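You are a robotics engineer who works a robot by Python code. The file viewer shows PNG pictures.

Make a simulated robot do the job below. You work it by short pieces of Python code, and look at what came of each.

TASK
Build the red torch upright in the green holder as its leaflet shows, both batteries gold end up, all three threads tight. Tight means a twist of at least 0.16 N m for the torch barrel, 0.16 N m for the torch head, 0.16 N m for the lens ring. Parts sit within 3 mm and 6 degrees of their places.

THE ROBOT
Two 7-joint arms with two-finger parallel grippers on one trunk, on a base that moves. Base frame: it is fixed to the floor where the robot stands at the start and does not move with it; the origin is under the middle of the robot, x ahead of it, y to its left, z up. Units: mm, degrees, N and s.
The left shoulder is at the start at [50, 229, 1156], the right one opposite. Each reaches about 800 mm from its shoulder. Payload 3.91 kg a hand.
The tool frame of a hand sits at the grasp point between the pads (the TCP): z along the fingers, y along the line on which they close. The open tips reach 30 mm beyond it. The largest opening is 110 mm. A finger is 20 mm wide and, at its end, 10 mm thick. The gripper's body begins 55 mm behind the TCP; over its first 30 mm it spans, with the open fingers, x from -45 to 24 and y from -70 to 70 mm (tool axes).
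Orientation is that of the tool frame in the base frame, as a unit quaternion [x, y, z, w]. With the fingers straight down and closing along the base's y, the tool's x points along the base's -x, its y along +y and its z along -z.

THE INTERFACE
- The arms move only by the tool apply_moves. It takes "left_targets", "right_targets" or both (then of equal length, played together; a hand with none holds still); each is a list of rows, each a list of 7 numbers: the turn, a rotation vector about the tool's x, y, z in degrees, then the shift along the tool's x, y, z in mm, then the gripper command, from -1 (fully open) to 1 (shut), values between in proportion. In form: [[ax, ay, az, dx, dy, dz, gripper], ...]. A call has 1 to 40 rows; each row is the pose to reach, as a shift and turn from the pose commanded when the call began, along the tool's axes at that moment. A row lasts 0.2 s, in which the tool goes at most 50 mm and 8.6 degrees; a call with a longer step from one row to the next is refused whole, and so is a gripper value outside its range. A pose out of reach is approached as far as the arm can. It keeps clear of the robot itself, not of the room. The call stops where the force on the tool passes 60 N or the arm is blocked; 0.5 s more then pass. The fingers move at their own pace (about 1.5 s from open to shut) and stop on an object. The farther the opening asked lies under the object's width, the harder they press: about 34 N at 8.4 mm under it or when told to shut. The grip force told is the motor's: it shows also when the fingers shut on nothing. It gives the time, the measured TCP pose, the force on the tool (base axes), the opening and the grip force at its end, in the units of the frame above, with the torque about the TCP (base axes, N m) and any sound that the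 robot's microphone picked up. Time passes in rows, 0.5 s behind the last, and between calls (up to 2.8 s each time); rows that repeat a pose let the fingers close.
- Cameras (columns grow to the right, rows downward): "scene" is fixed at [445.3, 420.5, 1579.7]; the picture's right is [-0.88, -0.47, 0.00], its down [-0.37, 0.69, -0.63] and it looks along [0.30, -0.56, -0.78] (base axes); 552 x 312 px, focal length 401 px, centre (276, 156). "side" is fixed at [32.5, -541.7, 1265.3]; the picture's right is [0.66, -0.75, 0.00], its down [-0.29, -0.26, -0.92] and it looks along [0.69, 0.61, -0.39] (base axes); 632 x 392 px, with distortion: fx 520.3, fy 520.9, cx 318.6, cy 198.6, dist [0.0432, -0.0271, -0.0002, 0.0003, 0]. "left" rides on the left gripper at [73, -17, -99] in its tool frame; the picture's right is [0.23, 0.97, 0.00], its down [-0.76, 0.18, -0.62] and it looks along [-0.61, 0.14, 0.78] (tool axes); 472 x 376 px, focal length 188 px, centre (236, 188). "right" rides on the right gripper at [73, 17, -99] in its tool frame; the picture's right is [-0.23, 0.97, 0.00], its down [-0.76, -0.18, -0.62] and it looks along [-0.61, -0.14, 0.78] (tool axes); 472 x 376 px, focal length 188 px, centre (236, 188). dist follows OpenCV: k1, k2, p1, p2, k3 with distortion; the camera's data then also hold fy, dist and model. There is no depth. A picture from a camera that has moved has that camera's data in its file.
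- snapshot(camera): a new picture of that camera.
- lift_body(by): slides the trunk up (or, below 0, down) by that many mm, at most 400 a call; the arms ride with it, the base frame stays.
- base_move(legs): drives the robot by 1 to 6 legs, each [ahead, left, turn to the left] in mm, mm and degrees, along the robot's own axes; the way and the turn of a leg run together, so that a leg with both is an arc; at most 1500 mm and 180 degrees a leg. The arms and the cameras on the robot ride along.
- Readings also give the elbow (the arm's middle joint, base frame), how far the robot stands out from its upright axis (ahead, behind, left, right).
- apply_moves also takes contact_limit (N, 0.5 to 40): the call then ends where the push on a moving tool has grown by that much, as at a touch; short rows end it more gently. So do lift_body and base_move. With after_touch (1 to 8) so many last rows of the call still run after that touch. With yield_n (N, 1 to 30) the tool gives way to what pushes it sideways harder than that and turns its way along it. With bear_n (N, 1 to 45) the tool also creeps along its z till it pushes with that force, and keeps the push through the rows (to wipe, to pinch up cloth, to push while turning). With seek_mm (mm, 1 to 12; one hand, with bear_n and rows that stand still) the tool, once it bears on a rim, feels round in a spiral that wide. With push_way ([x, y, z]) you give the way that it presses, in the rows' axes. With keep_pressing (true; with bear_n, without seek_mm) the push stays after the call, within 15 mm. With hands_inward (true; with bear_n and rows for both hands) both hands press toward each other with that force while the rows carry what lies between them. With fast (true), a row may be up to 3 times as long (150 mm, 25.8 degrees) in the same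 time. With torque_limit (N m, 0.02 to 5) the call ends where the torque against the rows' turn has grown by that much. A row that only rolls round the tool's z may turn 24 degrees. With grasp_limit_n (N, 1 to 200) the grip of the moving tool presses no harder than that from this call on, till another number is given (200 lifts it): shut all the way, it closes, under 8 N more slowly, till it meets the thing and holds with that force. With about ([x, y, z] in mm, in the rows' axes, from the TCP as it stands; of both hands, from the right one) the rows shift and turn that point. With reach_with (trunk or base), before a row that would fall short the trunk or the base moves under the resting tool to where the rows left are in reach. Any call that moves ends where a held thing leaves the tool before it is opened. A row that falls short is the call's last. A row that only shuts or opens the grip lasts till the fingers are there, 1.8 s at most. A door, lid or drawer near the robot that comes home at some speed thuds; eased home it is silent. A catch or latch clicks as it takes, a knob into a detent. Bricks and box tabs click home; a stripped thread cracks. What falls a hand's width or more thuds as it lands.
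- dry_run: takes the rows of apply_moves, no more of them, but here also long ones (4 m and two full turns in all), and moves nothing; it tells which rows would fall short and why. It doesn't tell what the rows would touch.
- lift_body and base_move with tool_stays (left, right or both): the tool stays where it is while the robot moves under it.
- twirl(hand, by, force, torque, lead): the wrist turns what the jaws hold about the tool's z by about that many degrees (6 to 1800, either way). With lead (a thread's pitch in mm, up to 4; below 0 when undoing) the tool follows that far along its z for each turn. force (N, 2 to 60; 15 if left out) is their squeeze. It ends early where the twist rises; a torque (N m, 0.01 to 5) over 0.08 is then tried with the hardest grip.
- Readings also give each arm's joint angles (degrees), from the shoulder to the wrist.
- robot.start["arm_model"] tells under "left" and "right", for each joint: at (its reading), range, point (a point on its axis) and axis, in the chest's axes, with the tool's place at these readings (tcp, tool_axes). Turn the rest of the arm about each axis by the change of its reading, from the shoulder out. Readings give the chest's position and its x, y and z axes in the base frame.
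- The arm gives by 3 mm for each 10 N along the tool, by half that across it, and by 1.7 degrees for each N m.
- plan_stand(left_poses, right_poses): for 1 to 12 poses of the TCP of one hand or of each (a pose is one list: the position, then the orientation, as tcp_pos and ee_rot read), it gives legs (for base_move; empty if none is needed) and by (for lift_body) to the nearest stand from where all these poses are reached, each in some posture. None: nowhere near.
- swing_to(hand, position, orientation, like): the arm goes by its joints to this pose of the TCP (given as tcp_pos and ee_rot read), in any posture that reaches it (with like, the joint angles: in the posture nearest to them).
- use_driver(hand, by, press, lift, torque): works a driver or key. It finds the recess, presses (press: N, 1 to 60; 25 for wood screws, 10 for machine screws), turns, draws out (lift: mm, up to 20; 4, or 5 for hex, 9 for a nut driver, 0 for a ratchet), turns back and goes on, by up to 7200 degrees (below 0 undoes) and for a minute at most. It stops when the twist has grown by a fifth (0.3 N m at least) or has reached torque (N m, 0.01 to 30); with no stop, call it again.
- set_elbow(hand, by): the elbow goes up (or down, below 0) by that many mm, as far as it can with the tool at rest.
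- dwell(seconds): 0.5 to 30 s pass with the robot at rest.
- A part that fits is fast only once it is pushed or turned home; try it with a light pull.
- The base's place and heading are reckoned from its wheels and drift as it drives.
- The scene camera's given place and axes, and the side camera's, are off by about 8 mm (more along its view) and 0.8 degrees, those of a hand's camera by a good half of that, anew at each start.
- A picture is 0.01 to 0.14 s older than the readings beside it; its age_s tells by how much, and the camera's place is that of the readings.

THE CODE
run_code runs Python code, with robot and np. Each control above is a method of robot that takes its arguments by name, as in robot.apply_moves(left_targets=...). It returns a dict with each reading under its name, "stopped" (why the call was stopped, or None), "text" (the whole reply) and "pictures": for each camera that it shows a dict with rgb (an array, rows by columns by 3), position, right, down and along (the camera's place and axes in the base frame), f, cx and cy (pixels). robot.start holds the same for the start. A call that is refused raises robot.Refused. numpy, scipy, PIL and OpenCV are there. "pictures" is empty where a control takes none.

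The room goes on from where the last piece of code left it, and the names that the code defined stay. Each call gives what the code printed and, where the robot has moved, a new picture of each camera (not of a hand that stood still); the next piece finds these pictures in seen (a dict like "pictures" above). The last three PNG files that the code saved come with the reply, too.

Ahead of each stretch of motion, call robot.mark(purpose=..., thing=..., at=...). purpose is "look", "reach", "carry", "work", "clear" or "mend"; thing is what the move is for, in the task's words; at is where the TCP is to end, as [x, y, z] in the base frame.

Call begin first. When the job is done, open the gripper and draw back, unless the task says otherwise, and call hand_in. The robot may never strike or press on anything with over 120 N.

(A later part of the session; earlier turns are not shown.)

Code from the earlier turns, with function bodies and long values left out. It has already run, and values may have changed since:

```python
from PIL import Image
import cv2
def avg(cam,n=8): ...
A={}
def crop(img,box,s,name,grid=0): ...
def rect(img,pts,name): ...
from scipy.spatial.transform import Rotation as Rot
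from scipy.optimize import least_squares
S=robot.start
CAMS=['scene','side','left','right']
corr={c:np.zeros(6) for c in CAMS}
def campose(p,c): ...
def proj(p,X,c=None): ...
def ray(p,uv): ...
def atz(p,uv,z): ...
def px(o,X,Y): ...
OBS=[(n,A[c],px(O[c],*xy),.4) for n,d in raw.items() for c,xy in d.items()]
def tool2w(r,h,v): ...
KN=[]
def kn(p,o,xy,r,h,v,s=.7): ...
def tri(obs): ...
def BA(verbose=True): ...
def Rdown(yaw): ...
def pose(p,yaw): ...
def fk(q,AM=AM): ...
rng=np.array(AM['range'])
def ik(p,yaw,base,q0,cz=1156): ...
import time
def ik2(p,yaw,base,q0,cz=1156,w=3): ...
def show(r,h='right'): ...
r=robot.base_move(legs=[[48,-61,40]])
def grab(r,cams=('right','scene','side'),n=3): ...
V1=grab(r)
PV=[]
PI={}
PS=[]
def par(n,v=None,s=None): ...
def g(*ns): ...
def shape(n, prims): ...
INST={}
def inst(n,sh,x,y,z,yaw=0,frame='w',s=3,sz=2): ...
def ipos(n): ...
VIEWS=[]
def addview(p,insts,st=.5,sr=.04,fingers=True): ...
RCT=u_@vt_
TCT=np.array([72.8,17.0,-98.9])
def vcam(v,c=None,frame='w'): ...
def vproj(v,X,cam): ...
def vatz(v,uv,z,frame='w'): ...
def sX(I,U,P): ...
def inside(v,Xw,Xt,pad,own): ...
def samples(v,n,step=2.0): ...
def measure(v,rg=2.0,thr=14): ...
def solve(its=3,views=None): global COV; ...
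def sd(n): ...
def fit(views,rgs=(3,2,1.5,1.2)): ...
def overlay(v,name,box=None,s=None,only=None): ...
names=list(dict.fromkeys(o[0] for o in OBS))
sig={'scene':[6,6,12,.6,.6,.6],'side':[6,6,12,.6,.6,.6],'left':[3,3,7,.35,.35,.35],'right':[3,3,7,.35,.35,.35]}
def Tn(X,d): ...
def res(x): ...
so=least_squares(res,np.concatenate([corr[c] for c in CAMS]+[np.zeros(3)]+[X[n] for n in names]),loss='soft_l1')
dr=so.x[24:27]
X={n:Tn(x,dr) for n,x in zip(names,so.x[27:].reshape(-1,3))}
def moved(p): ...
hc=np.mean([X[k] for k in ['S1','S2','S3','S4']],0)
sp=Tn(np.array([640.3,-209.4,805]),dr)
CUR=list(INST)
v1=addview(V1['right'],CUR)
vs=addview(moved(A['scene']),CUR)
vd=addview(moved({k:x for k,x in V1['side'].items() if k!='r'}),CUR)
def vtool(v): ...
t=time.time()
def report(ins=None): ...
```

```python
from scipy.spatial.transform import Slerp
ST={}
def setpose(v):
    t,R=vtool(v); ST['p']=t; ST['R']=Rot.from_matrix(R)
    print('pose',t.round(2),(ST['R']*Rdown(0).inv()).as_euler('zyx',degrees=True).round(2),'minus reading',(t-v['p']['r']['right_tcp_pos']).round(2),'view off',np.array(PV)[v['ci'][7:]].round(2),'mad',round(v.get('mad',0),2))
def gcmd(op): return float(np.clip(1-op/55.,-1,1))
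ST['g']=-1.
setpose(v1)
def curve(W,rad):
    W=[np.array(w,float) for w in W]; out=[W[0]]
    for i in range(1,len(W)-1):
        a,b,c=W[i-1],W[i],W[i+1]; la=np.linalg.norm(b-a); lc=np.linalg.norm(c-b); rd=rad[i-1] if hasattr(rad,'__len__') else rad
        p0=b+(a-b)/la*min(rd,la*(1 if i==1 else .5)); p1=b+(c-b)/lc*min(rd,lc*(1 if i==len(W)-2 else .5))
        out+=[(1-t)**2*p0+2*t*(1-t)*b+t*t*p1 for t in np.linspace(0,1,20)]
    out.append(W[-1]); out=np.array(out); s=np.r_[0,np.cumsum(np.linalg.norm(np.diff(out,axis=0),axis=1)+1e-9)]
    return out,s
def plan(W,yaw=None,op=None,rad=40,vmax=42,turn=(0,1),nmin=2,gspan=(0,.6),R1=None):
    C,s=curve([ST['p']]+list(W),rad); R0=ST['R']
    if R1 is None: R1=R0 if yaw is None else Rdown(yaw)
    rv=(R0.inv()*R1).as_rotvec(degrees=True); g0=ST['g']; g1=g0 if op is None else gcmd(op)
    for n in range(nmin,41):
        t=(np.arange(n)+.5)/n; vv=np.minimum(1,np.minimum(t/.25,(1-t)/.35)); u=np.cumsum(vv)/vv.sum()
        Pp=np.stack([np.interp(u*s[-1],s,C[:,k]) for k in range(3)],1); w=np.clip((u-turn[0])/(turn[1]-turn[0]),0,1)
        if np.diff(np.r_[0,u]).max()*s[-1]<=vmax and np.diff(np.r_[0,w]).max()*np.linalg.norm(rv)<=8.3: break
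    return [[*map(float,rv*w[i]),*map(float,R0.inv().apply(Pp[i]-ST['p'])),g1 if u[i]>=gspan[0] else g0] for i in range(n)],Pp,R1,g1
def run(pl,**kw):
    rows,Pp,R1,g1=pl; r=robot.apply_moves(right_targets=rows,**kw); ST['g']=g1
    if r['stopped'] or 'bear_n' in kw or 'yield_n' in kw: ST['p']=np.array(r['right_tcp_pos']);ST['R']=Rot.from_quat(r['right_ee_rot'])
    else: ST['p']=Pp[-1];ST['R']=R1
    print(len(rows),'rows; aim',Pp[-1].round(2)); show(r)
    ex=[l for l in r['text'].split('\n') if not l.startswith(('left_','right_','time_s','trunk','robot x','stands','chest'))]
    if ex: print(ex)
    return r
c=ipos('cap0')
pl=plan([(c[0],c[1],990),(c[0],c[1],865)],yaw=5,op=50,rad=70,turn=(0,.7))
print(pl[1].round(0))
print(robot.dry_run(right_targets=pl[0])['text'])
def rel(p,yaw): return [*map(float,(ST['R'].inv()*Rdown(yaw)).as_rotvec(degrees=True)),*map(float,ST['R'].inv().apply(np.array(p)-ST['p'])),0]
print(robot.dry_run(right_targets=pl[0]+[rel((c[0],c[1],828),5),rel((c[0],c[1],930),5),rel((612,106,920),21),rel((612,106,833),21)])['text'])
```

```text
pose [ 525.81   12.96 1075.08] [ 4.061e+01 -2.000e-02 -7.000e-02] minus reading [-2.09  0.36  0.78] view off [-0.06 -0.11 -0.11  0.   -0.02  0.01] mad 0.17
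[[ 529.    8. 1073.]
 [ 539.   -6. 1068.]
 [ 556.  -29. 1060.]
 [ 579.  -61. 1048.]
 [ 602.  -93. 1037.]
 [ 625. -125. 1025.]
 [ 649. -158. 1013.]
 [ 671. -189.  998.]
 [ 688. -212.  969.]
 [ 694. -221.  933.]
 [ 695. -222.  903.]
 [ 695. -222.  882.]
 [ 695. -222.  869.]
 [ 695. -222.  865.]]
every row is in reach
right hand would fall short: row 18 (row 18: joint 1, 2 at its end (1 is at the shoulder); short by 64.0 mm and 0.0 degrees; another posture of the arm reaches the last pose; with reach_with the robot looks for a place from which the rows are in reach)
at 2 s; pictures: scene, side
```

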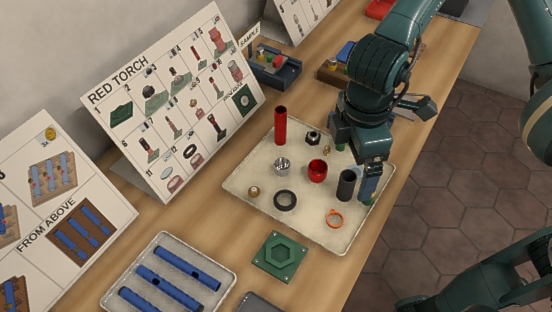

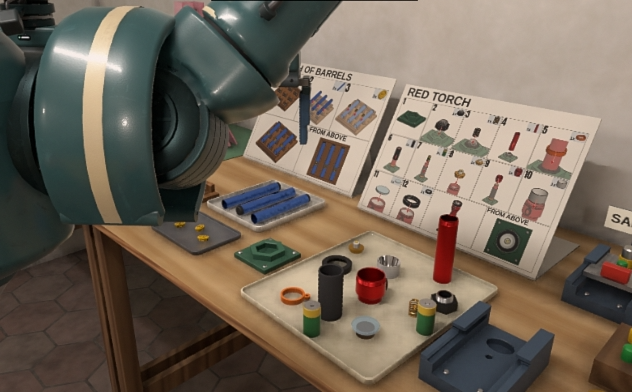

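```python
def fuse(p):
    r=p['r']; p=dict(p); t,R=campose(p,np.zeros(6)); Rc=Rot.from_matrix(R@RCT.T); Rq=Rot.from_quat(r['right_ee_rot'])
    Rt=Slerp([0,1],Rot.concatenate([Rc,Rq]))(.3)
    p['position']=.2*t+.8*(np.array(r['right_tcp_pos'])+Rt.apply(TCT)); M=Rt.as_matrix()@RCT
    p['right'],p['down'],p['along']=M.T
    return p
v1['p']=fuse(V1['right']); fit(VIEWS,(2,1.2)); setpose(v1); report(['H','cap0'])
BASE=(65,-40.5,40.65)
tgt=(685,-208,1010)
q1,e,el=ik2(tgt,5,BASE,np.array([100,60,-105,90,-90,90,-135.])); print(q1.round(0),e,el.round(0))
q0=np.array(r['right_joint angles']); Rb=Rot.from_euler('z',BASE[2],degrees=True)
for t in np.linspace(0,1,11):
    a,R,pp=fk(q0+(q1-q0)*t); print((Rb.apply(a)+[65,-40,1156]).round(0),Rb.apply(R[:,2]).round(2),(Rb.apply(pp[3])+[65,-40,1156]).round(0))
for uvs in [((601,118),(214,0)),((536,280),(266,99)),((406,83.5),(79.5,98)),((357,207),(165,204.5))]:
    print('leaflet',Tn(tri([(A['side'],uvs[0]),(A['scene'],uvs[1])]),dr).round(0))
```

```text
pose [ 527.34   12.66 1074.5 ] [ 4.064e+01 -1.000e-02 -4.000e-02] minus reading [-0.56  0.06  0.2 ] view off [-0.16 -0.07  0.    0.01 -0.01  0.01] mad 0.17
cam [ 2.8  -4.21 -4.42 -0.18  0.08 -0.05] [0.31, 0.3, 1.12, 0.08, 0.1, 0.08] f -0.0 fin [ 0.08 30.01] tray 781.88 1.8
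H [613.17 105.25 779.41] sd 1.03 0.88 1.83 a -2.2 {'r0': 63.95, 'z0': 7.35, 'r1': 34.11, 'z1': 18.74, 'h1': 22.7}
cap0 [ 695.57 -221.85  781.88] sd 1.28 1.16 1.8 a 42.2 {'r0': 21.53, 'z0': 15.08, 'r1': 12.86, 'z1': 23.08, 'h1': 9.91}
[  22.   94.  -18.   97.  -86.   94. -139.] 0.087980403851366 [ 463. -409. 1178.]
[ 528.   14. 1074.] [ 0.  0. -1.] [ 470. -265. 1361.]
[ 561.  -12. 1086.] [ 0.05  0.02 -1.  ] [ 465. -293. 1353.]
[ 589.  -41. 1095.] [ 0.08  0.02 -1.  ] [ 460. -318. 1341.]
[ 613.  -71. 1098.] [ 0.1   0.03 -0.99] [ 456. -341. 1327.]
[ 633. -101. 1097.] [ 0.11  0.03 -0.99] [ 453. -362. 1310.]
[ 648. -129. 1091.] [ 0.12  0.03 -0.99] [ 451. -379. 1290.]
[ 660. -154. 1081.] [ 0.11  0.03 -0.99] [ 450. -392. 1269.]
[ 670. -175. 1067.] [ 0.09  0.02 -1.  ] [ 451. -402. 1247.]
[ 676. -191. 1050.] [ 0.06  0.02 -1.  ] [ 453. -408. 1224.]
[ 681. -202. 1030.] [ 0.03  0.01 -1.  ] [ 457. -410. 1201.]
[ 685. -207. 1010.] [ 0.  0. -1.] [ 463. -409. 1178.]
leaflet [1028. -304. 1043.]
leaflet [ 879. -297.  781.]
leaflet [1053.  114. 1043.]
leaflet [905. 124. 781.]
at 2 s; pictures: none, as the robot has not moved
```

```python
def ik3(p,yaw,q0,ez,cz=1156):
    pt=Rb.inv().apply(np.array(p)-[BASE[0],BASE[1],cz]); Rt=(Rb.inv()*Rdown(yaw)).as_matrix()
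    def f(q):
        a,R,pp=fk(q); return np.concatenate([a-pt,200*Rot.from_matrix(R@Rt.T).as_rotvec(),[pp[3][2]+cz-ez]])
    s=least_squares(f,q0,bounds=(rng[:,0],rng[:,1])); return s.x,np.linalg.norm(s.fun)
def track(q,W):
    # least joint motion along straight lines
    for p,yaw in W:
        pt=Rb.inv().apply(np.array(p)-[BASE[0],BASE[1],1156]); Rt=(Rb.inv()*Rdown(yaw)).as_matrix()
        for i in range(80):
            a,R,_=fk(q); e=np.r_[pt-a,200*Rot.from_matrix(Rt@R.T).as_rotvec()]
            if np.linalg.norm(e)<.5: break
            e*=min(1,15/np.linalg.norm(e)); J=[]
            for k in range(7):
                a2,R2,_=fk(q+.01*np.eye(7)[k]); J.append(np.r_[a2-a,200*Rot.from_matrix(R2@R.T).as_rotvec()]/.01)
            q=q+np.linalg.pinv(np.array(J).T)@e
        print('  ',p,q.round(0),(Rb.apply(fk(q)[2][3])+[65,-40,1156]).round(0))
for ez in [1140,1100]:
    q1,e=ik3(tgt,5,np.array([40,75,-45,95,-90,90,-135.]),ez); print(q1.round(0),e)
    track(q1,[((695,-222,828),5),((613,105,833),21),((644,-198,820),0),((613,105,850),0),((767,-176,910),0),((613,105,1040),0),((621,-232,845),0),((501,-113,845),0)])
print('tool stand',Tn(tri([(A['right'],(88,205)),(A['scene'],(410,47))]),dr).round(0))
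```

```text
[  -8.   86.   20.   97.  -92.  102. -139.] 7.859118230861722e-12
   (695, -222, 828) [  -4.   74.   -4.   88. -106.   82. -145.] [ 456. -398. 1066.]
   (613, 105, 833) [  43.   31.  -38.   84. -133.  103. -131.] [ 498. -166.  967.]
   (644, -198, 820) [ -18.   74.    4.  101. -108.   79. -130.] [ 443. -412. 1072.]
   (613, 105, 850) [  43.   31.  -37.   86. -133.  106. -110.] [ 499. -164.  969.]
   (767, -176, 910) [  37.   63.  -20.   72. -117.  101. -147.] [ 508. -321. 1050.]
   (613, 105, 1040) [  64.   29.  -33.   88. -121.  129. -104.] [ 538. -123. 1050.]
   (621, -232, 845) [ -28.   61.   28.  108. -116.   94. -137.] [ 391. -424. 1021.]
   (501, -113, 845) [ -14.   58.    2.  132. -123.  100. -105.] [ 407. -395.  993.]
[   8.   78.   11.   97. -100.  110. -140.] 3.3440198657135037e-13
   (695, -222, 828) [  -3.   64.    6.   88. -116.   91. -149.] [ 443. -385. 1019.]
   (613, 105, 833) [  40.   28.  -33.   84. -137.  106. -134.] [ 487. -159.  954.]
   (644, -198, 820) [ -13.   61.   11.  101. -118.   92. -135.] [ 420. -398. 1010.]
   (613, 105, 850) [  41.   27.  -31.   85. -138.  109. -113.] [ 488. -155.  956.]
   (767, -176, 910) [  35.   60.  -13.   72. -123.  105. -149.] [ 507. -312. 1035.]
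   (613, 105, 1040) [  62.   26.  -28.   88. -127.  132. -107.] [ 531. -111. 1038.]
   (621, -232, 845) [ -22.   54.   28.  108. -122.  102. -141.] [ 381. -406.  985.]
   (501, -113, 845) [ -13.   47.    6.  132. -129.  110. -112.] [ 379. -372.  946.]
tool stand [ 592. -727.  787.]
at 2 s; pictures: none, as the robot has not moved
```

```python
tgt=(692,-218,985)
q1,e=ik3(tgt,5,np.array([10,75,0,95,-90,90,-135.]),1120); print(q1.round(0),e)
c=ipos('cap0')
robot.mark(purpose='reach',thing='tail cap',at=[float(c[0]),float(c[1]),828.5])
ps=pose(tgt,5)
r=robot.swing_to(hand='right',position=ps[:3],orientation=ps[3:],like=[float(x) for x in q1]); show(r); print(r['right_elbow'])
def look(r,rgs=(3,2,1.5,1.2),n=3,**kw):
    p,_=avg('right',n); p['name']='right';p['r']=r; p['raw']=np.array(p['position'])
    v=addview(fuse(p),CUR,**kw); fit([v],rgs); setpose(v); return v
v=look(r); fit(VIEWS,(1.5,1.2)); setpose(v); report(['H','cap0','spring0','barrel0']); overlay(v,'a.png')
c=ipos('cap0')
print(robot.dry_run(right_targets=[rel((c[0],c[1],828),5),rel((c[0],c[1],930),5),rel((612,106,920),21),rel((612,106,833),21),rel((612,106,1040),21),rel((501,-113,845),0),rel((612,106,1040),21),rel((621,-232,845),0),rel((612,106,833),21)])['text'])
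```

```text
[  -7.   83.   18.   95.  -97.  101. -142.] 7.503684853262658e-13
stopped: None | t 4.8
tcp [691.5, -219.3, 985.7] yaw,ty,tx [5.27 0.12 0.11] open 109.9 grip 0.1
F [-0.2, -0.1, 0.3] M [0.0, 0.0, 0.01] q [-6.9, 82.3, 17.8, 94.8, -96.6, 101.3, -142.1] chest [65.3, -39.7, 1155.9]
[464.7, -402.7, 1121.1]
pose [ 691.83 -218.74  985.27] [5.21 0.09 0.12] minus reading [ 0.33  0.56 -0.43] view off [-0.05  0.35 -0.29  0.02 -0.02 -0.03] mad 0.18
pose [ 691.84 -218.72  985.22] [5.2  0.08 0.12] minus reading [ 0.34  0.58 -0.48] view off [-0.04  0.37 -0.35  0.02 -0.02 -0.03] mad 0.17
cam [ 2.9  -4.27 -5.17 -0.24  0.05 -0.  ] [0.23, 0.26, 1.03, 0.07, 0.08, 0.06] f 0.0007 fin [ 0.31 30.01] tray 781.48 1.35
H [613.91 105.32 778.32] sd 0.86 0.74 1.38 a -2.2 {'r0': 64.04, 'z0': 7.85, 'r1': 34.26, 'z1': 19.05, 'h1': 22.78}
cap0 [ 696.01 -222.92  781.48] sd 0.84 0.51 1.35 a 42.0 {'r0': 21.69, 'z0': 15.27, 'r1': 13.05, 'z1': 23.27, 'h1': 10.05}
spring0 [ 645.63 -199.87  781.48] sd 0.81 0.53 1.35 a 0.0 {'r0': 8.55, 'z0': 23.09}
barrel0 [ 769.17 -177.72  781.48] sd 0.97 0.49 1.35 a -0.0 {'r0': 15.3, 'z0': 117.43, 'h0': 14.29}
every row is in reach
at 5 s; pictures: scene, right, side, a.png
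```

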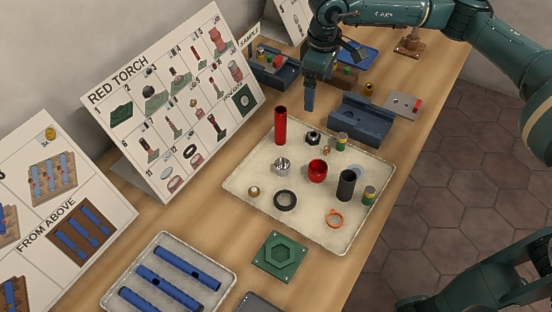

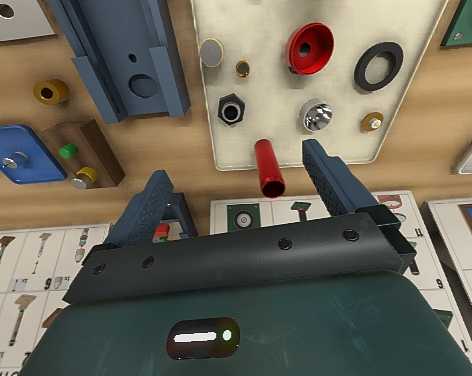

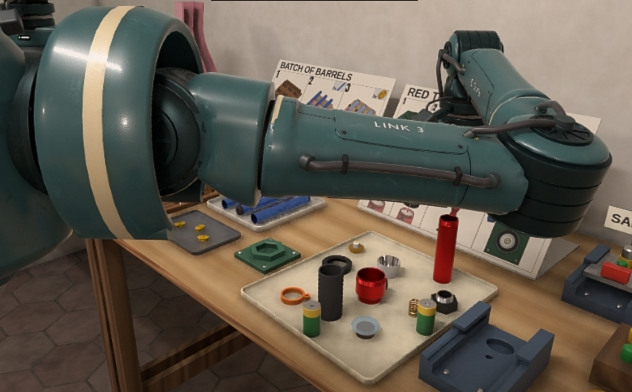

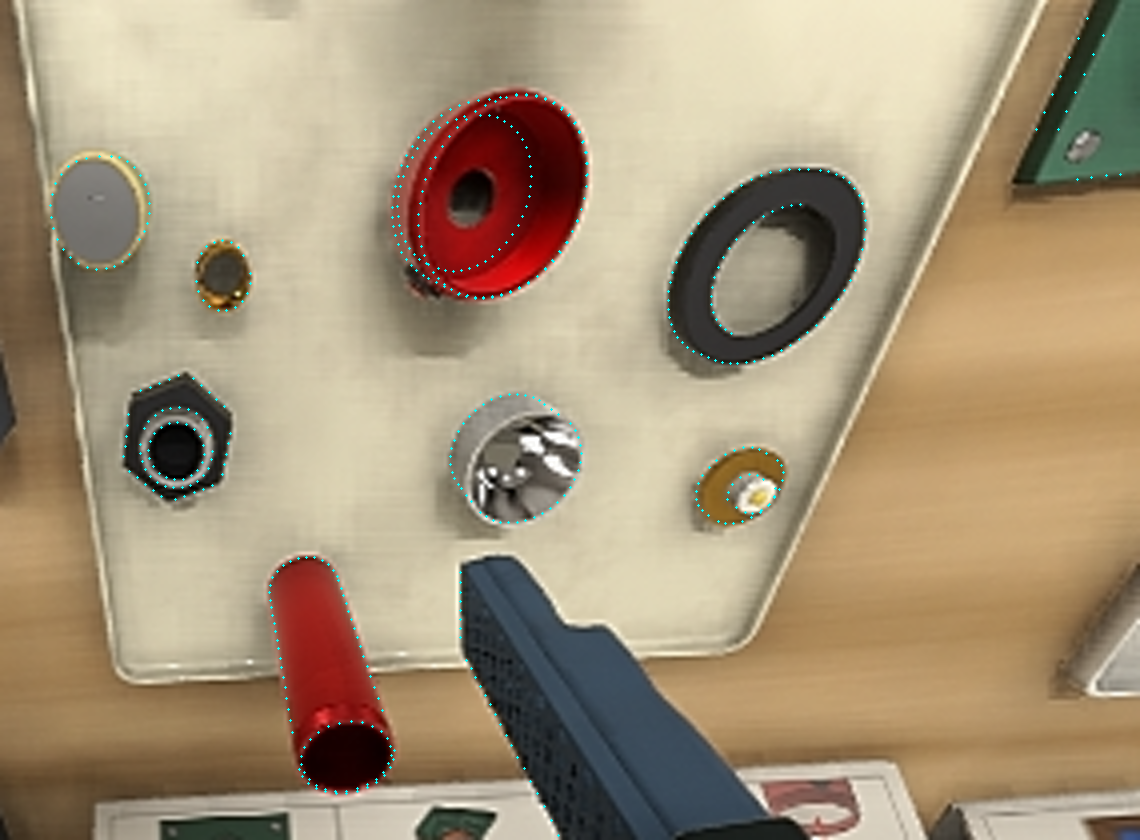

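```python
c=ipos('cap0')
r=run(plan([(c[0],c[1],840)],yaw=5,op=44,gspan=(0,1),vmax=36))
v=look(r); fit(VIEWS,(1.5,1.2)); setpose(v); report(['H','cap0','spring0','barrel0']); overlay(v,'a.png',(170,40,350,230))
```

```text
6 rows; aim [ 696.01 -222.92  840.  ]
stopped: None | t 6.4
tcp [696.2, -223.5, 840.0] yaw,ty,tx [ 4.93 -0.01 -0.23] open 43.3 grip 0.1
F [0.6, -0.5, 0.1] M [-0.03, 0.01, 0.0] q [-5.0, 73.3, -0.5, 89.1, -106.8, 84.3, -145.0] chest [65.4, -39.7, 1155.9]
["right joints allow a turn about the tool's z of: [340.0, -30.0]"]
pose [ 695.67 -223.46  839.8 ] [ 5.02 -0.06 -0.29] minus reading [-0.53  0.04 -0.2 ] view off [-0.4  -0.3  -0.13 -0.04  0.04  0.06] mad 0.23
pose [ 695.71 -223.5   839.77] [ 5.03 -0.08 -0.28] minus reading [-0.49  0.   -0.23] view off [-0.37 -0.37 -0.17 -0.03  0.03  0.06] mad 0.21
cam [ 2.87 -4.2  -6.88 -0.23  0.07 -0.03] [0.21, 0.25, 0.61, 0.06, 0.07, 0.06] f 0.001 fin [ 0.92 30.04] tray 783.62 0.85
H [613.12 104.96 780.44] sd 0.68 0.62 0.89 a -2.2 {'r0': 63.94, 'z0': 7.83, 'r1': 34.2, 'z1': 18.98, 'h1': 22.73}
cap0 [ 695.04 -222.61  783.62] sd 0.53 0.36 0.85 a 42.0 {'r0': 21.89, 'z0': 15.09, 'r1': 12.98, 'z1': 23.01, 'h1': 10.24}
spring0 [ 644.66 -199.53  783.62] sd 0.5 0.36 0.85 a 0.0 {'r0': 8.66, 'z0': 22.84}
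barrel0 [ 768.06 -177.53  783.62] sd 0.64 0.36 0.85 a 0.0 {'r0': 15.27, 'z0': 117.13, 'h0': 14.26}
at 6 s; pictures: scene, right, side, a.png
```

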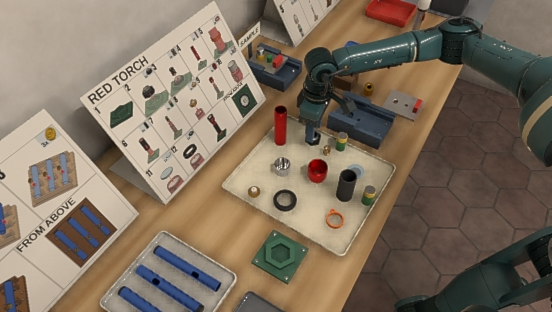

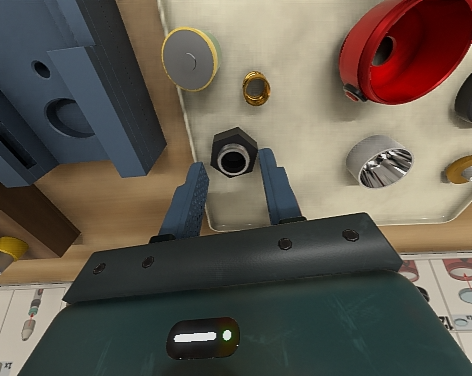

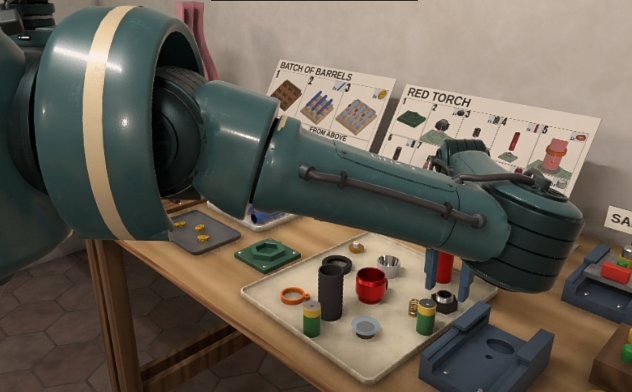

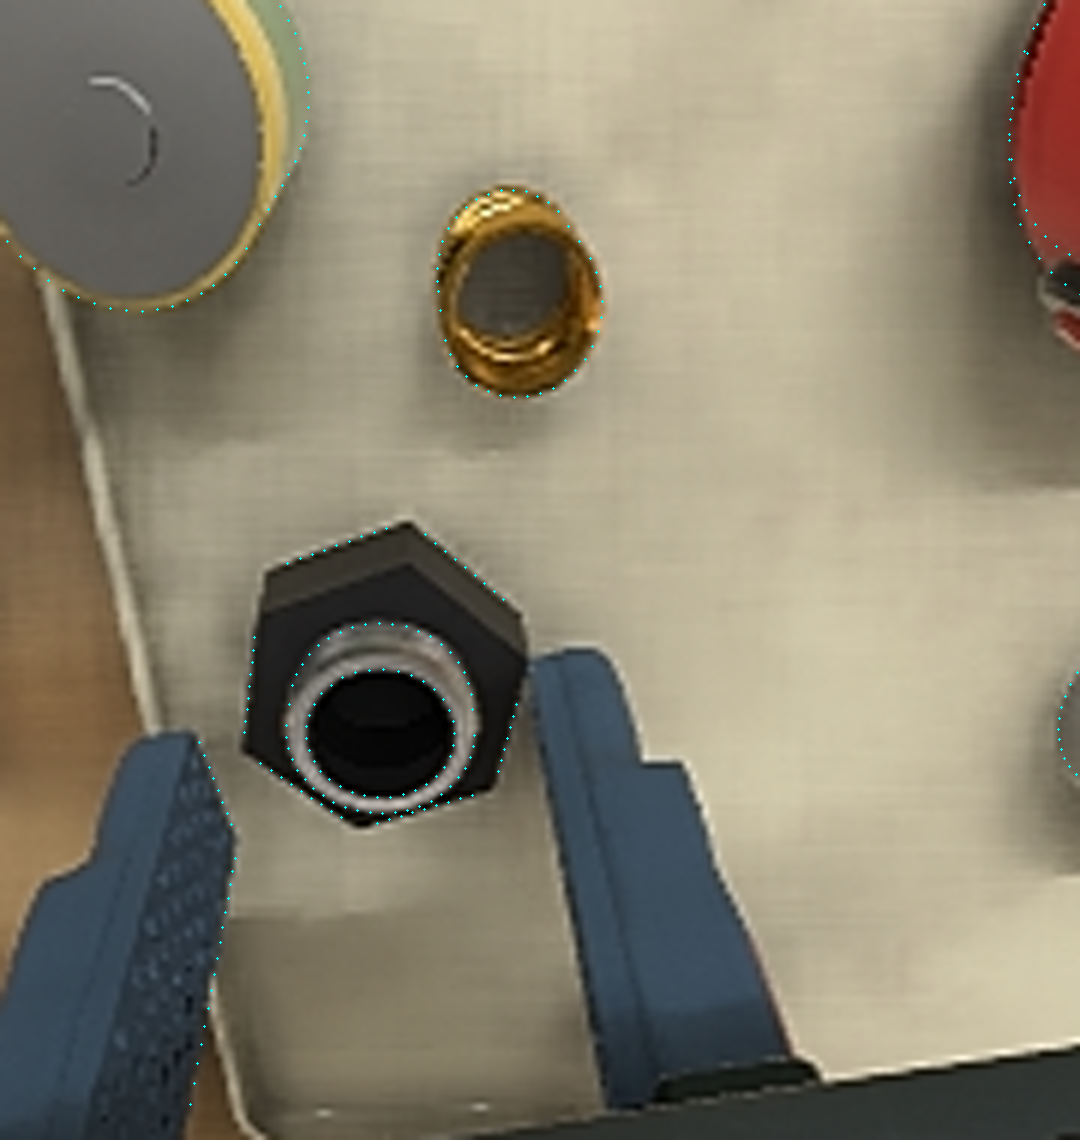

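```python
PS[PI['fin.y']]=2.; solve(3); report(['cap0']); print([ (e['n'],len(e['m'])) for e in v['E']])
def finplot(v,box,s,name=None):
    x0,y0,x1,y1=box; im=cv2.resize(v['p']['rgb'][y0:y1,x0:x1],None,fx=s,fy=s,interpolation=cv2.INTER_CUBIC)
    im=(255*(im/255.)**.7).astype(np.uint8)
    o=v['p']['r']['right_opening']/2+g('fin.y'); cam=vcam(v,frame='t'); Q=[]
    for sg in (-1,1):
        for x in (-10,10):
            for y in (o,o+10): Q+=[(x,sg*y,z) for z in np.arange(30,-30 if y==o else 5,-3)]
            Q+=[(x,sg*(o+y),30) for y in (2.5,5,7.5)]
        Q+=[(x,sg*o,30) for x in (-5,0,5)]
    for q in vproj(v,np.array(Q,float),cam): cv2.circle(im,(int((q[0]-x0)*s),int((q[1]-y0)*s)),1,(255,255,0),-1)
    if name: Image.fromarray(im).save(name)
    return im
finplot(v,(160,135,310,240),9,'a.png')
Image.fromarray(np.hstack([finplot(VIEWS[-2],(120,155,190,245),9),finplot(VIEWS[-2],(290,130,360,220),9)])).save('b.png')
def fixedview(c,r,ins=None,add=False):
    p,_=avg(c,2); p['name']=c;p['r']=r; w=addview(moved(p),CUR if ins is None else ins)
    if not add: VIEWS.pop()
    return w
w=fixedview('side',r); finplot(w,(405,240,485,325),12,'c.png')
```

```text
cam [ 2.8  -4.17 -7.54 -0.24  0.09 -0.04] [0.22, 0.25, 0.65, 0.06, 0.07, 0.06] f 0.0011 fin [ 1.14 30.05] tray 784.26 0.87
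cap0 [ 694.67 -222.57  784.26] sd 0.55 0.36 0.87 a 42.0 {'r0': 21.87, 'z0': 15.1, 'r1': 12.97, 'z1': 23.01, 'h1': 10.23}
[('cap0', 132), ('spring0', 38), ('b20', 59), ('lamp0', 31), ('head0', 92), ('refl0', 64), ('bez0', 13), ('fin', 22)]
at 6 s; pictures: a.png, b.png, c.png
```

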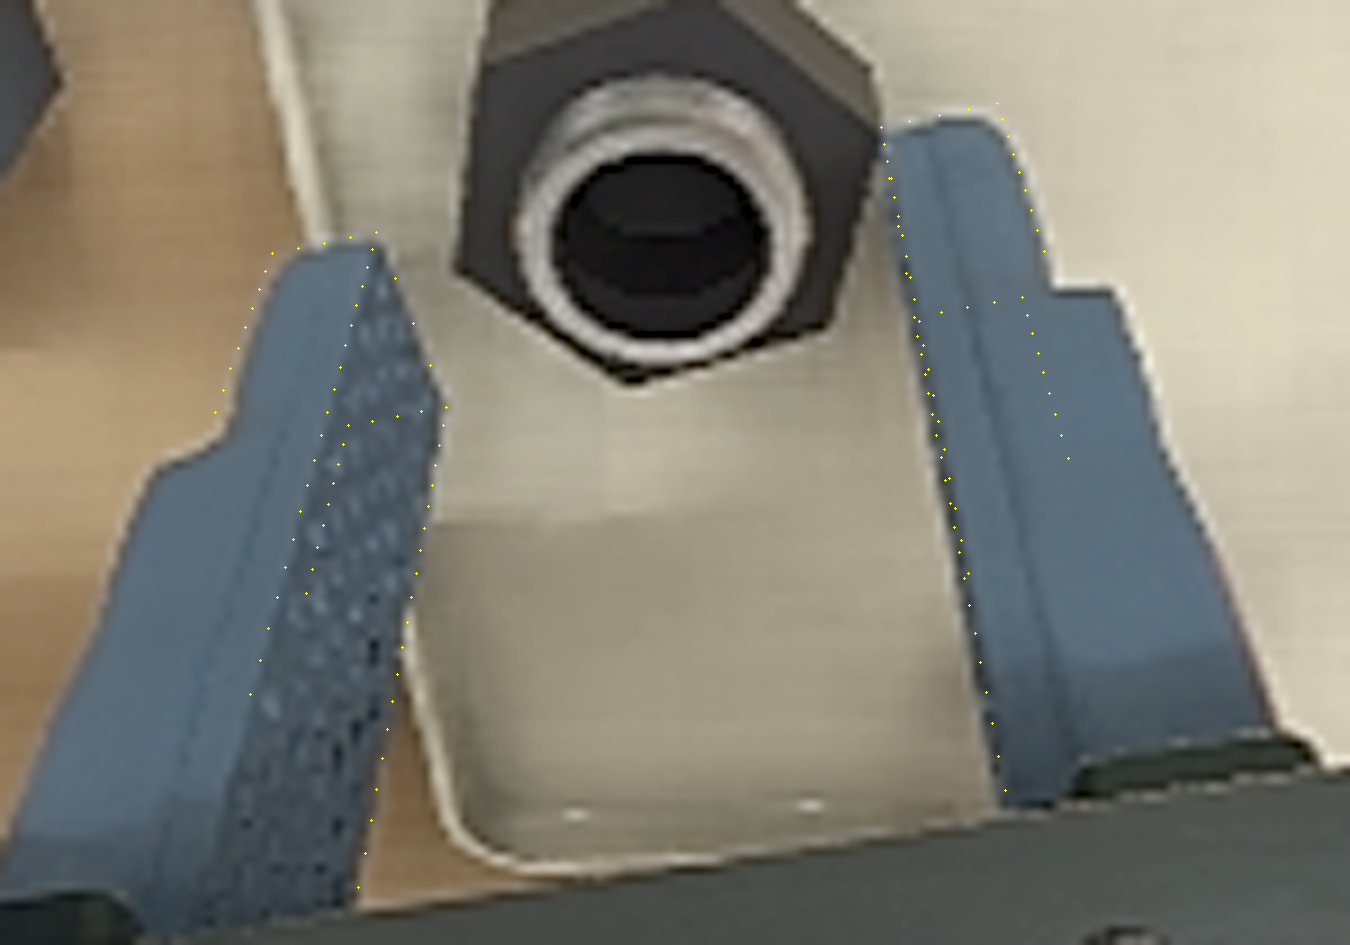

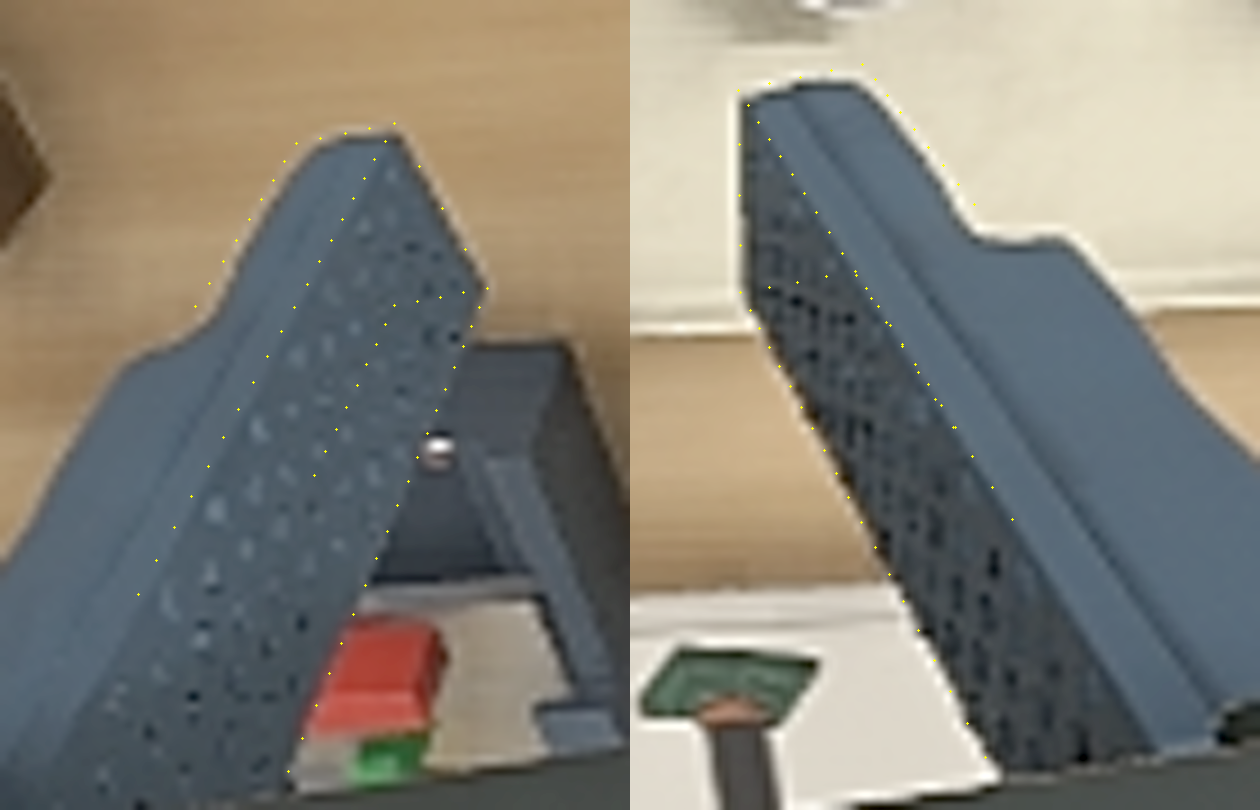

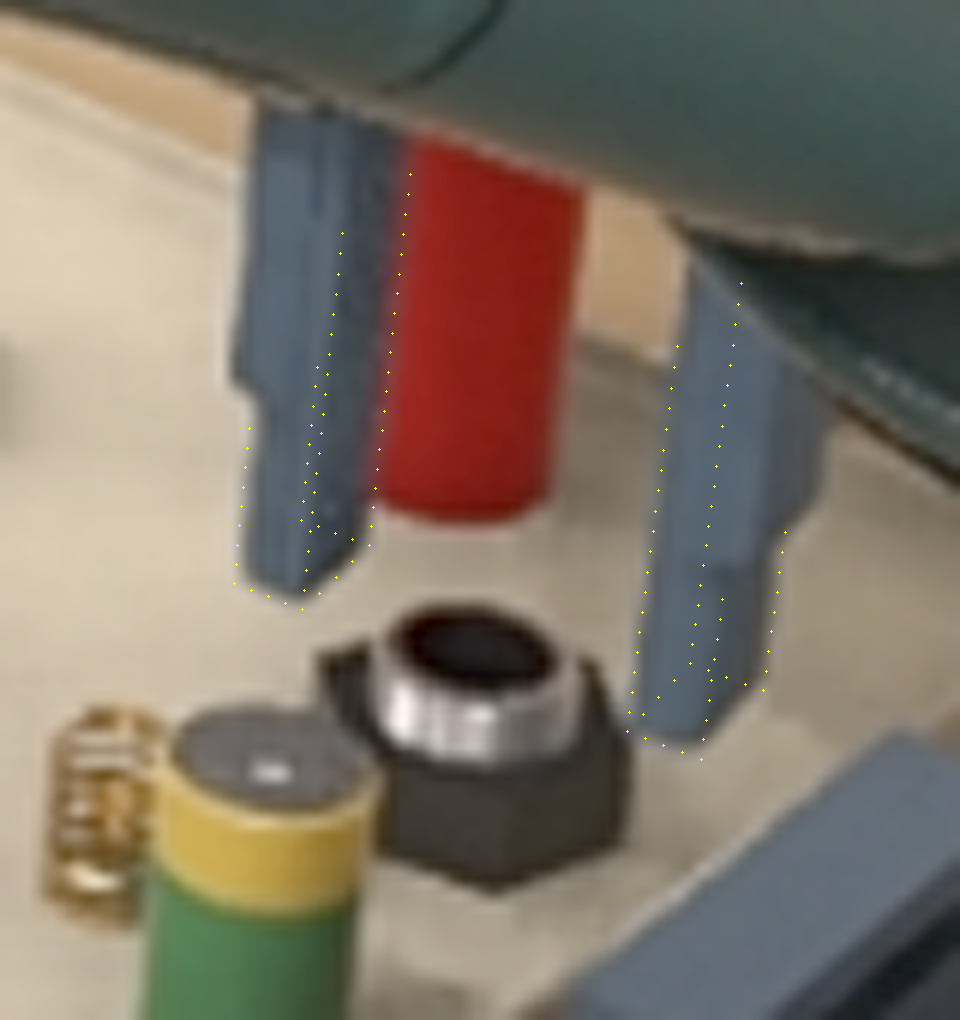

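```python
par('fin.z',29.6,.3); solve(3); setpose(v); report(['cap0'])
def grasp(p,f,yaw=None,vmax=8,**kw):
    rows,Pp,R1,_=plan([p],yaw=yaw,vmax=vmax); rows+=[rows[-1][:6]+[1.]]
    return run((rows,Pp,R1,1.),grasp_limit_n=f,**kw)
c=ipos('cap0')
r=grasp((c[0],c[1],830.4),20,yaw=5)
def held(n,old,v,s=1.5,sz=1.):
    t,R=vtool(v); c=R.T@(ipos(old)-t); return c
print('in tool, predicted',ST['R'].inv().apply(c-ST['p']))
# the gripped cap still stands on the tray: new instance
CUR.remove('cap0'); inst('cap1','cap',c[0],c[1],'tray',42,s=2); CUR.append('cap1')
v=look(r); report(['cap1']); print('in tool',ST['R'].inv().apply(ipos('cap1')-ST['p']).round(2)); overlay(v,'a.png',(180,110,300,230))
```

```text
pose [ 695.77 -223.51  839.77] [ 5.03 -0.08 -0.28] minus reading [-0.43 -0.01 -0.23] view off [-0.32 -0.38 -0.18 -0.03  0.03  0.07] mad 0.2
cam [ 2.8  -3.93 -7.82 -0.24  0.09 -0.04] [0.22, 0.25, 0.65, 0.06, 0.07, 0.06] f 0.001 fin [ 1.13 29.65] tray 784.61 0.87
cap0 [ 694.69 -222.57  784.61] sd 0.55 0.36 0.87 a 42.0 {'r0': 21.87, 'z0': 15.1, 'r1': 12.97, 'z1': 23.01, 'h1': 10.23}
3 rows; aim [ 694.69 -222.57  830.4 ]
stopped: None | t 8.1
tcp [693.7, -220.6, 830.2] yaw,ty,tx [4.93 0.12 0.22] open 25.6 grip 18.0
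F [0.1, 0.7, 1.1] M [-0.03, -0.03, 0.04] q [-4.6, 72.3, -1.5, 88.6, -107.4, 83.5, -145.3] chest [65.3, -39.7, 1155.9]
["right joints allow a turn about the tool's z of: [340.0, -30.0]"]
in tool, predicted [ 0.          0.         45.78602689]
pose [ 693.87 -221.51  830.21] [4.99 0.19 0.15] minus reading [ 0.17 -0.91  0.01] view off [ 0.25 -0.78 -0.   -0.06  0.03  0.  ] mad 0.24
cam [ 2.85 -3.86 -6.89 -0.17  0.07 -0.05] [0.21, 0.25, 0.51, 0.05, 0.07, 0.06] f 0.0016 fin [ 0.79 29.64] tray 783.93 0.7
cap1 [ 694.82 -221.55  783.93] sd 0.44 0.3 0.7 a 41.4 {'r0': 21.94, 'z0': 14.73, 'r1': 12.91, 'z1': 23.03, 'h1': 10.27}
in tool [-1.09 -0.26 46.27]
at 8 s; pictures: scene, right, side, a.png
```

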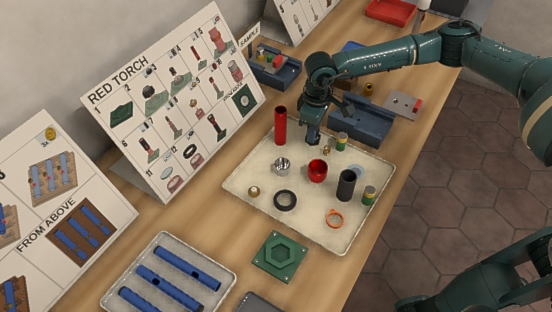

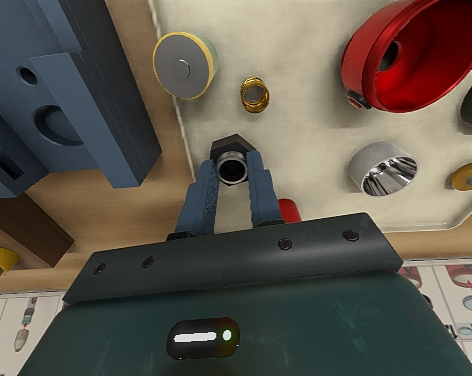

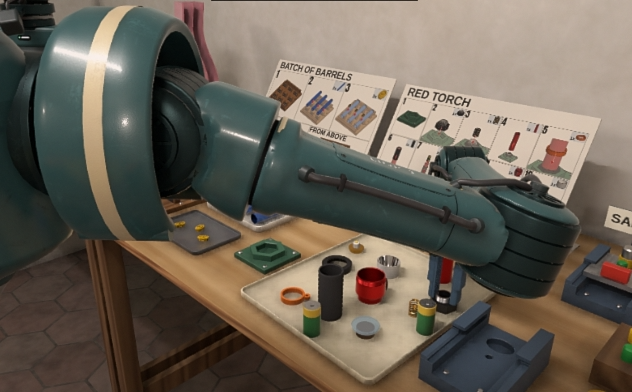

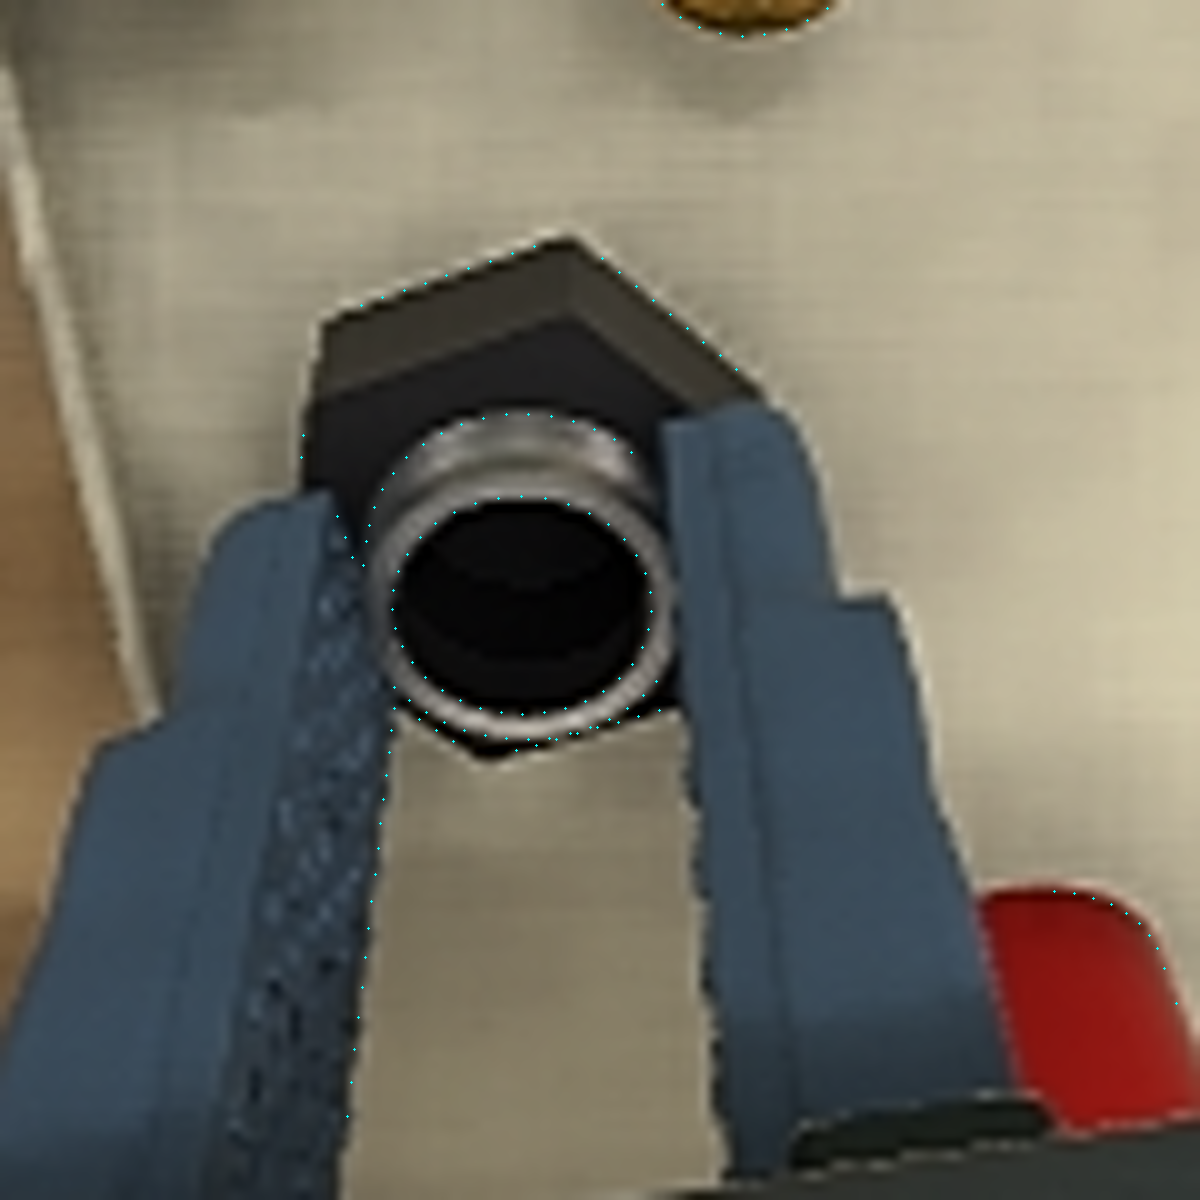

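```python
def Re(e): return Rot.from_euler('zyx',e,degrees=True)*Rdown(0)
CM=dict(p=np.array([692.,-218,985]),R=Rdown(5))
for p0,e0,p1 in [((691.84,-218.72,985.22),(5.2,.08,.12),(696.01,-222.92,840)),((695.77,-223.51,839.77),(5.03,-.08,-.28),(694.69,-222.57,830.4))]:
    CM['p']=CM['p']+CM['R'].apply(Re(e0).inv().apply(np.array(p1)-p0)); CM['R']=CM['R']*Re(e0).inv()*Rdown(5)
def eul(R): return (R*Rdown(0).inv()).as_euler('zyx',degrees=True)
print(CM['p'],eul(CM['R']))
ACT={};ERR=[]
def setpose(v):
    t,R=vtool(v); ACT['p']=t; ACT['R']=Rot.from_matrix(R)
    v['cmd']=(ST['p'].copy(),ST['R'])
    print('pose',t.round(2),eul(ACT['R']).round(2),'| -reading',(t-v['p']['r']['right_tcp_pos']).round(2),'| -cmd',(t-ST['p']).round(2),(eul(ACT['R'])-eul(ST['R'])).round(2),'mad',round(v.get('mad',0),2))
ST['p']=CM['p'];ST['R']=CM['R']; setpose(v)
def tohand(old,new,s=1.0,sz=.5):
    c=ACT['R'].inv().apply(ipos(old)-ACT['p']); CUR.remove(old); return c
# held parts: upright frame 'u' is the tool frame; store the shape upside down by a sign trick
def hold(old,new,sz=.4):
    c=ACT['R'].inv().apply(ipos(old)-ACT['p']); CUR.remove(old)
    HELD.clear(); HELD.update(sh=INST[old]['sh'],c=c,a=g(old+'.a')-eul(ACT['R'])[0],n=new,k=0); print('held',c.round(2),round(HELD['a'],1))
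HELD={}
def lookheld(r,**kw):
    # the held part gets a fresh world instance in each picture, with its height tied to the hand's
    HELD['k']+=1; n=f"{HELD['n']}h{HELD['k']}"; R=Rot.from_quat(r['right_ee_rot']); c=np.array(r['right_tcp_pos'])+R.apply(HELD['c'])
    inst(n,HELD['sh'],*c,HELD['a']+eul(R)[0],s=2,sz=1); CUR.append(n); v=look(r,**kw); CUR.remove(n)
    print('free z, in tool',ACT['R'].inv().apply(ipos(n)-ACT['p']).round(2))
    for i in range(2):
        t,Rm=vtool(v); par(n+'.z',(t+Rm@HELD['c'])[2],.15); solve(2)
    setpose(v); print(n,ipos(n).round(2),'a',round(g(n+'.a'),1),'in tool',ACT['R'].inv().apply(ipos(n)-ACT['p']).round(2))
    return v,n
hold('cap1','cap')
H=ipos('H'); yaw=g('H.a')+60-HELD['a']; T=np.array([H[0],H[1],803.])-Rdown(yaw).apply(HELD['c']); print(H,yaw,T)
robot.mark(purpose='carry',thing='tail cap',at=[float(T[0]),float(T[1]),835])
r=run(plan([(*ST['p'][:2],915),(T[0],T[1],915),T],yaw=yaw,rad=50,turn=(.2,.85)))
v,n=lookheld(r); report(['H']); overlay(v,'a.png',(140,70,330,230))
```

```text
[ 695.28089977 -221.54887507  830.42773995] [ 4.76983362e+00 -7.05910454e-04  1.60040477e-01]
pose [ 693.87 -221.51  830.21] [4.99 0.19 0.15] | -reading [ 0.17 -0.91  0.01] | -cmd [-1.41  0.04 -0.22] [ 0.22  0.19 -0.01] mad 0.24
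held [-1.09 -0.26 46.27] 36.4
[612.97320563 104.91853253 780.67936803] 21.4180389359676 [611.86733653 104.76461476 849.27403569]
16 rows; aim [611.87 104.76 849.27]
stopped: None | t 11.7
tcp [612.7, 103.0, 848.9] yaw,ty,tx [21.56  0.09 -0.13] open 25.5 grip 17.9
F [-0.6, 0.0, -0.4] M [0.01, 0.0, -0.01] q [54.3, 39.3, -57.0, 85.5, -117.5, 95.7, -123.9] chest [65.4, -39.7, 1156.2]
["right joints allow a turn about the tool's z of: [310.0, -50.0]"]
pose [612.55 103.65 848.85] [21.54  0.13 -0.17] | -reading [-0.15  0.65 -0.05] | -cmd [ 0.68 -1.11 -0.42] [ 0.12  0.13 -0.17] mad 0.16
free z, in tool [-1.06 -0.08 46.31]
pose [612.55 103.66 848.83] [21.54  0.13 -0.17] | -reading [-0.15  0.66 -0.07] | -cmd [ 0.68 -1.1  -0.45] [ 0.12  0.13 -0.17] mad 0.17
caph1 [613.43 103.83 802.56] a 57.3 in tool [-1.03 -0.08 46.26]
cam [ 3.01 -3.95 -6.74 -0.21  0.01 -0.04] [0.16, 0.22, 0.4, 0.05, 0.05, 0.05] f 0.002 fin [ 0.72 29.64] tray 783.87 0.44
H [613.46 104.58 780.41] sd 0.45 0.38 0.49 a -2.2 {'r0': 63.6, 'z0': 7.91, 'r1': 34.16, 'z1': 18.83, 'h1': 23.32}
at 12 s; pictures: scene, right, side, a.png
```

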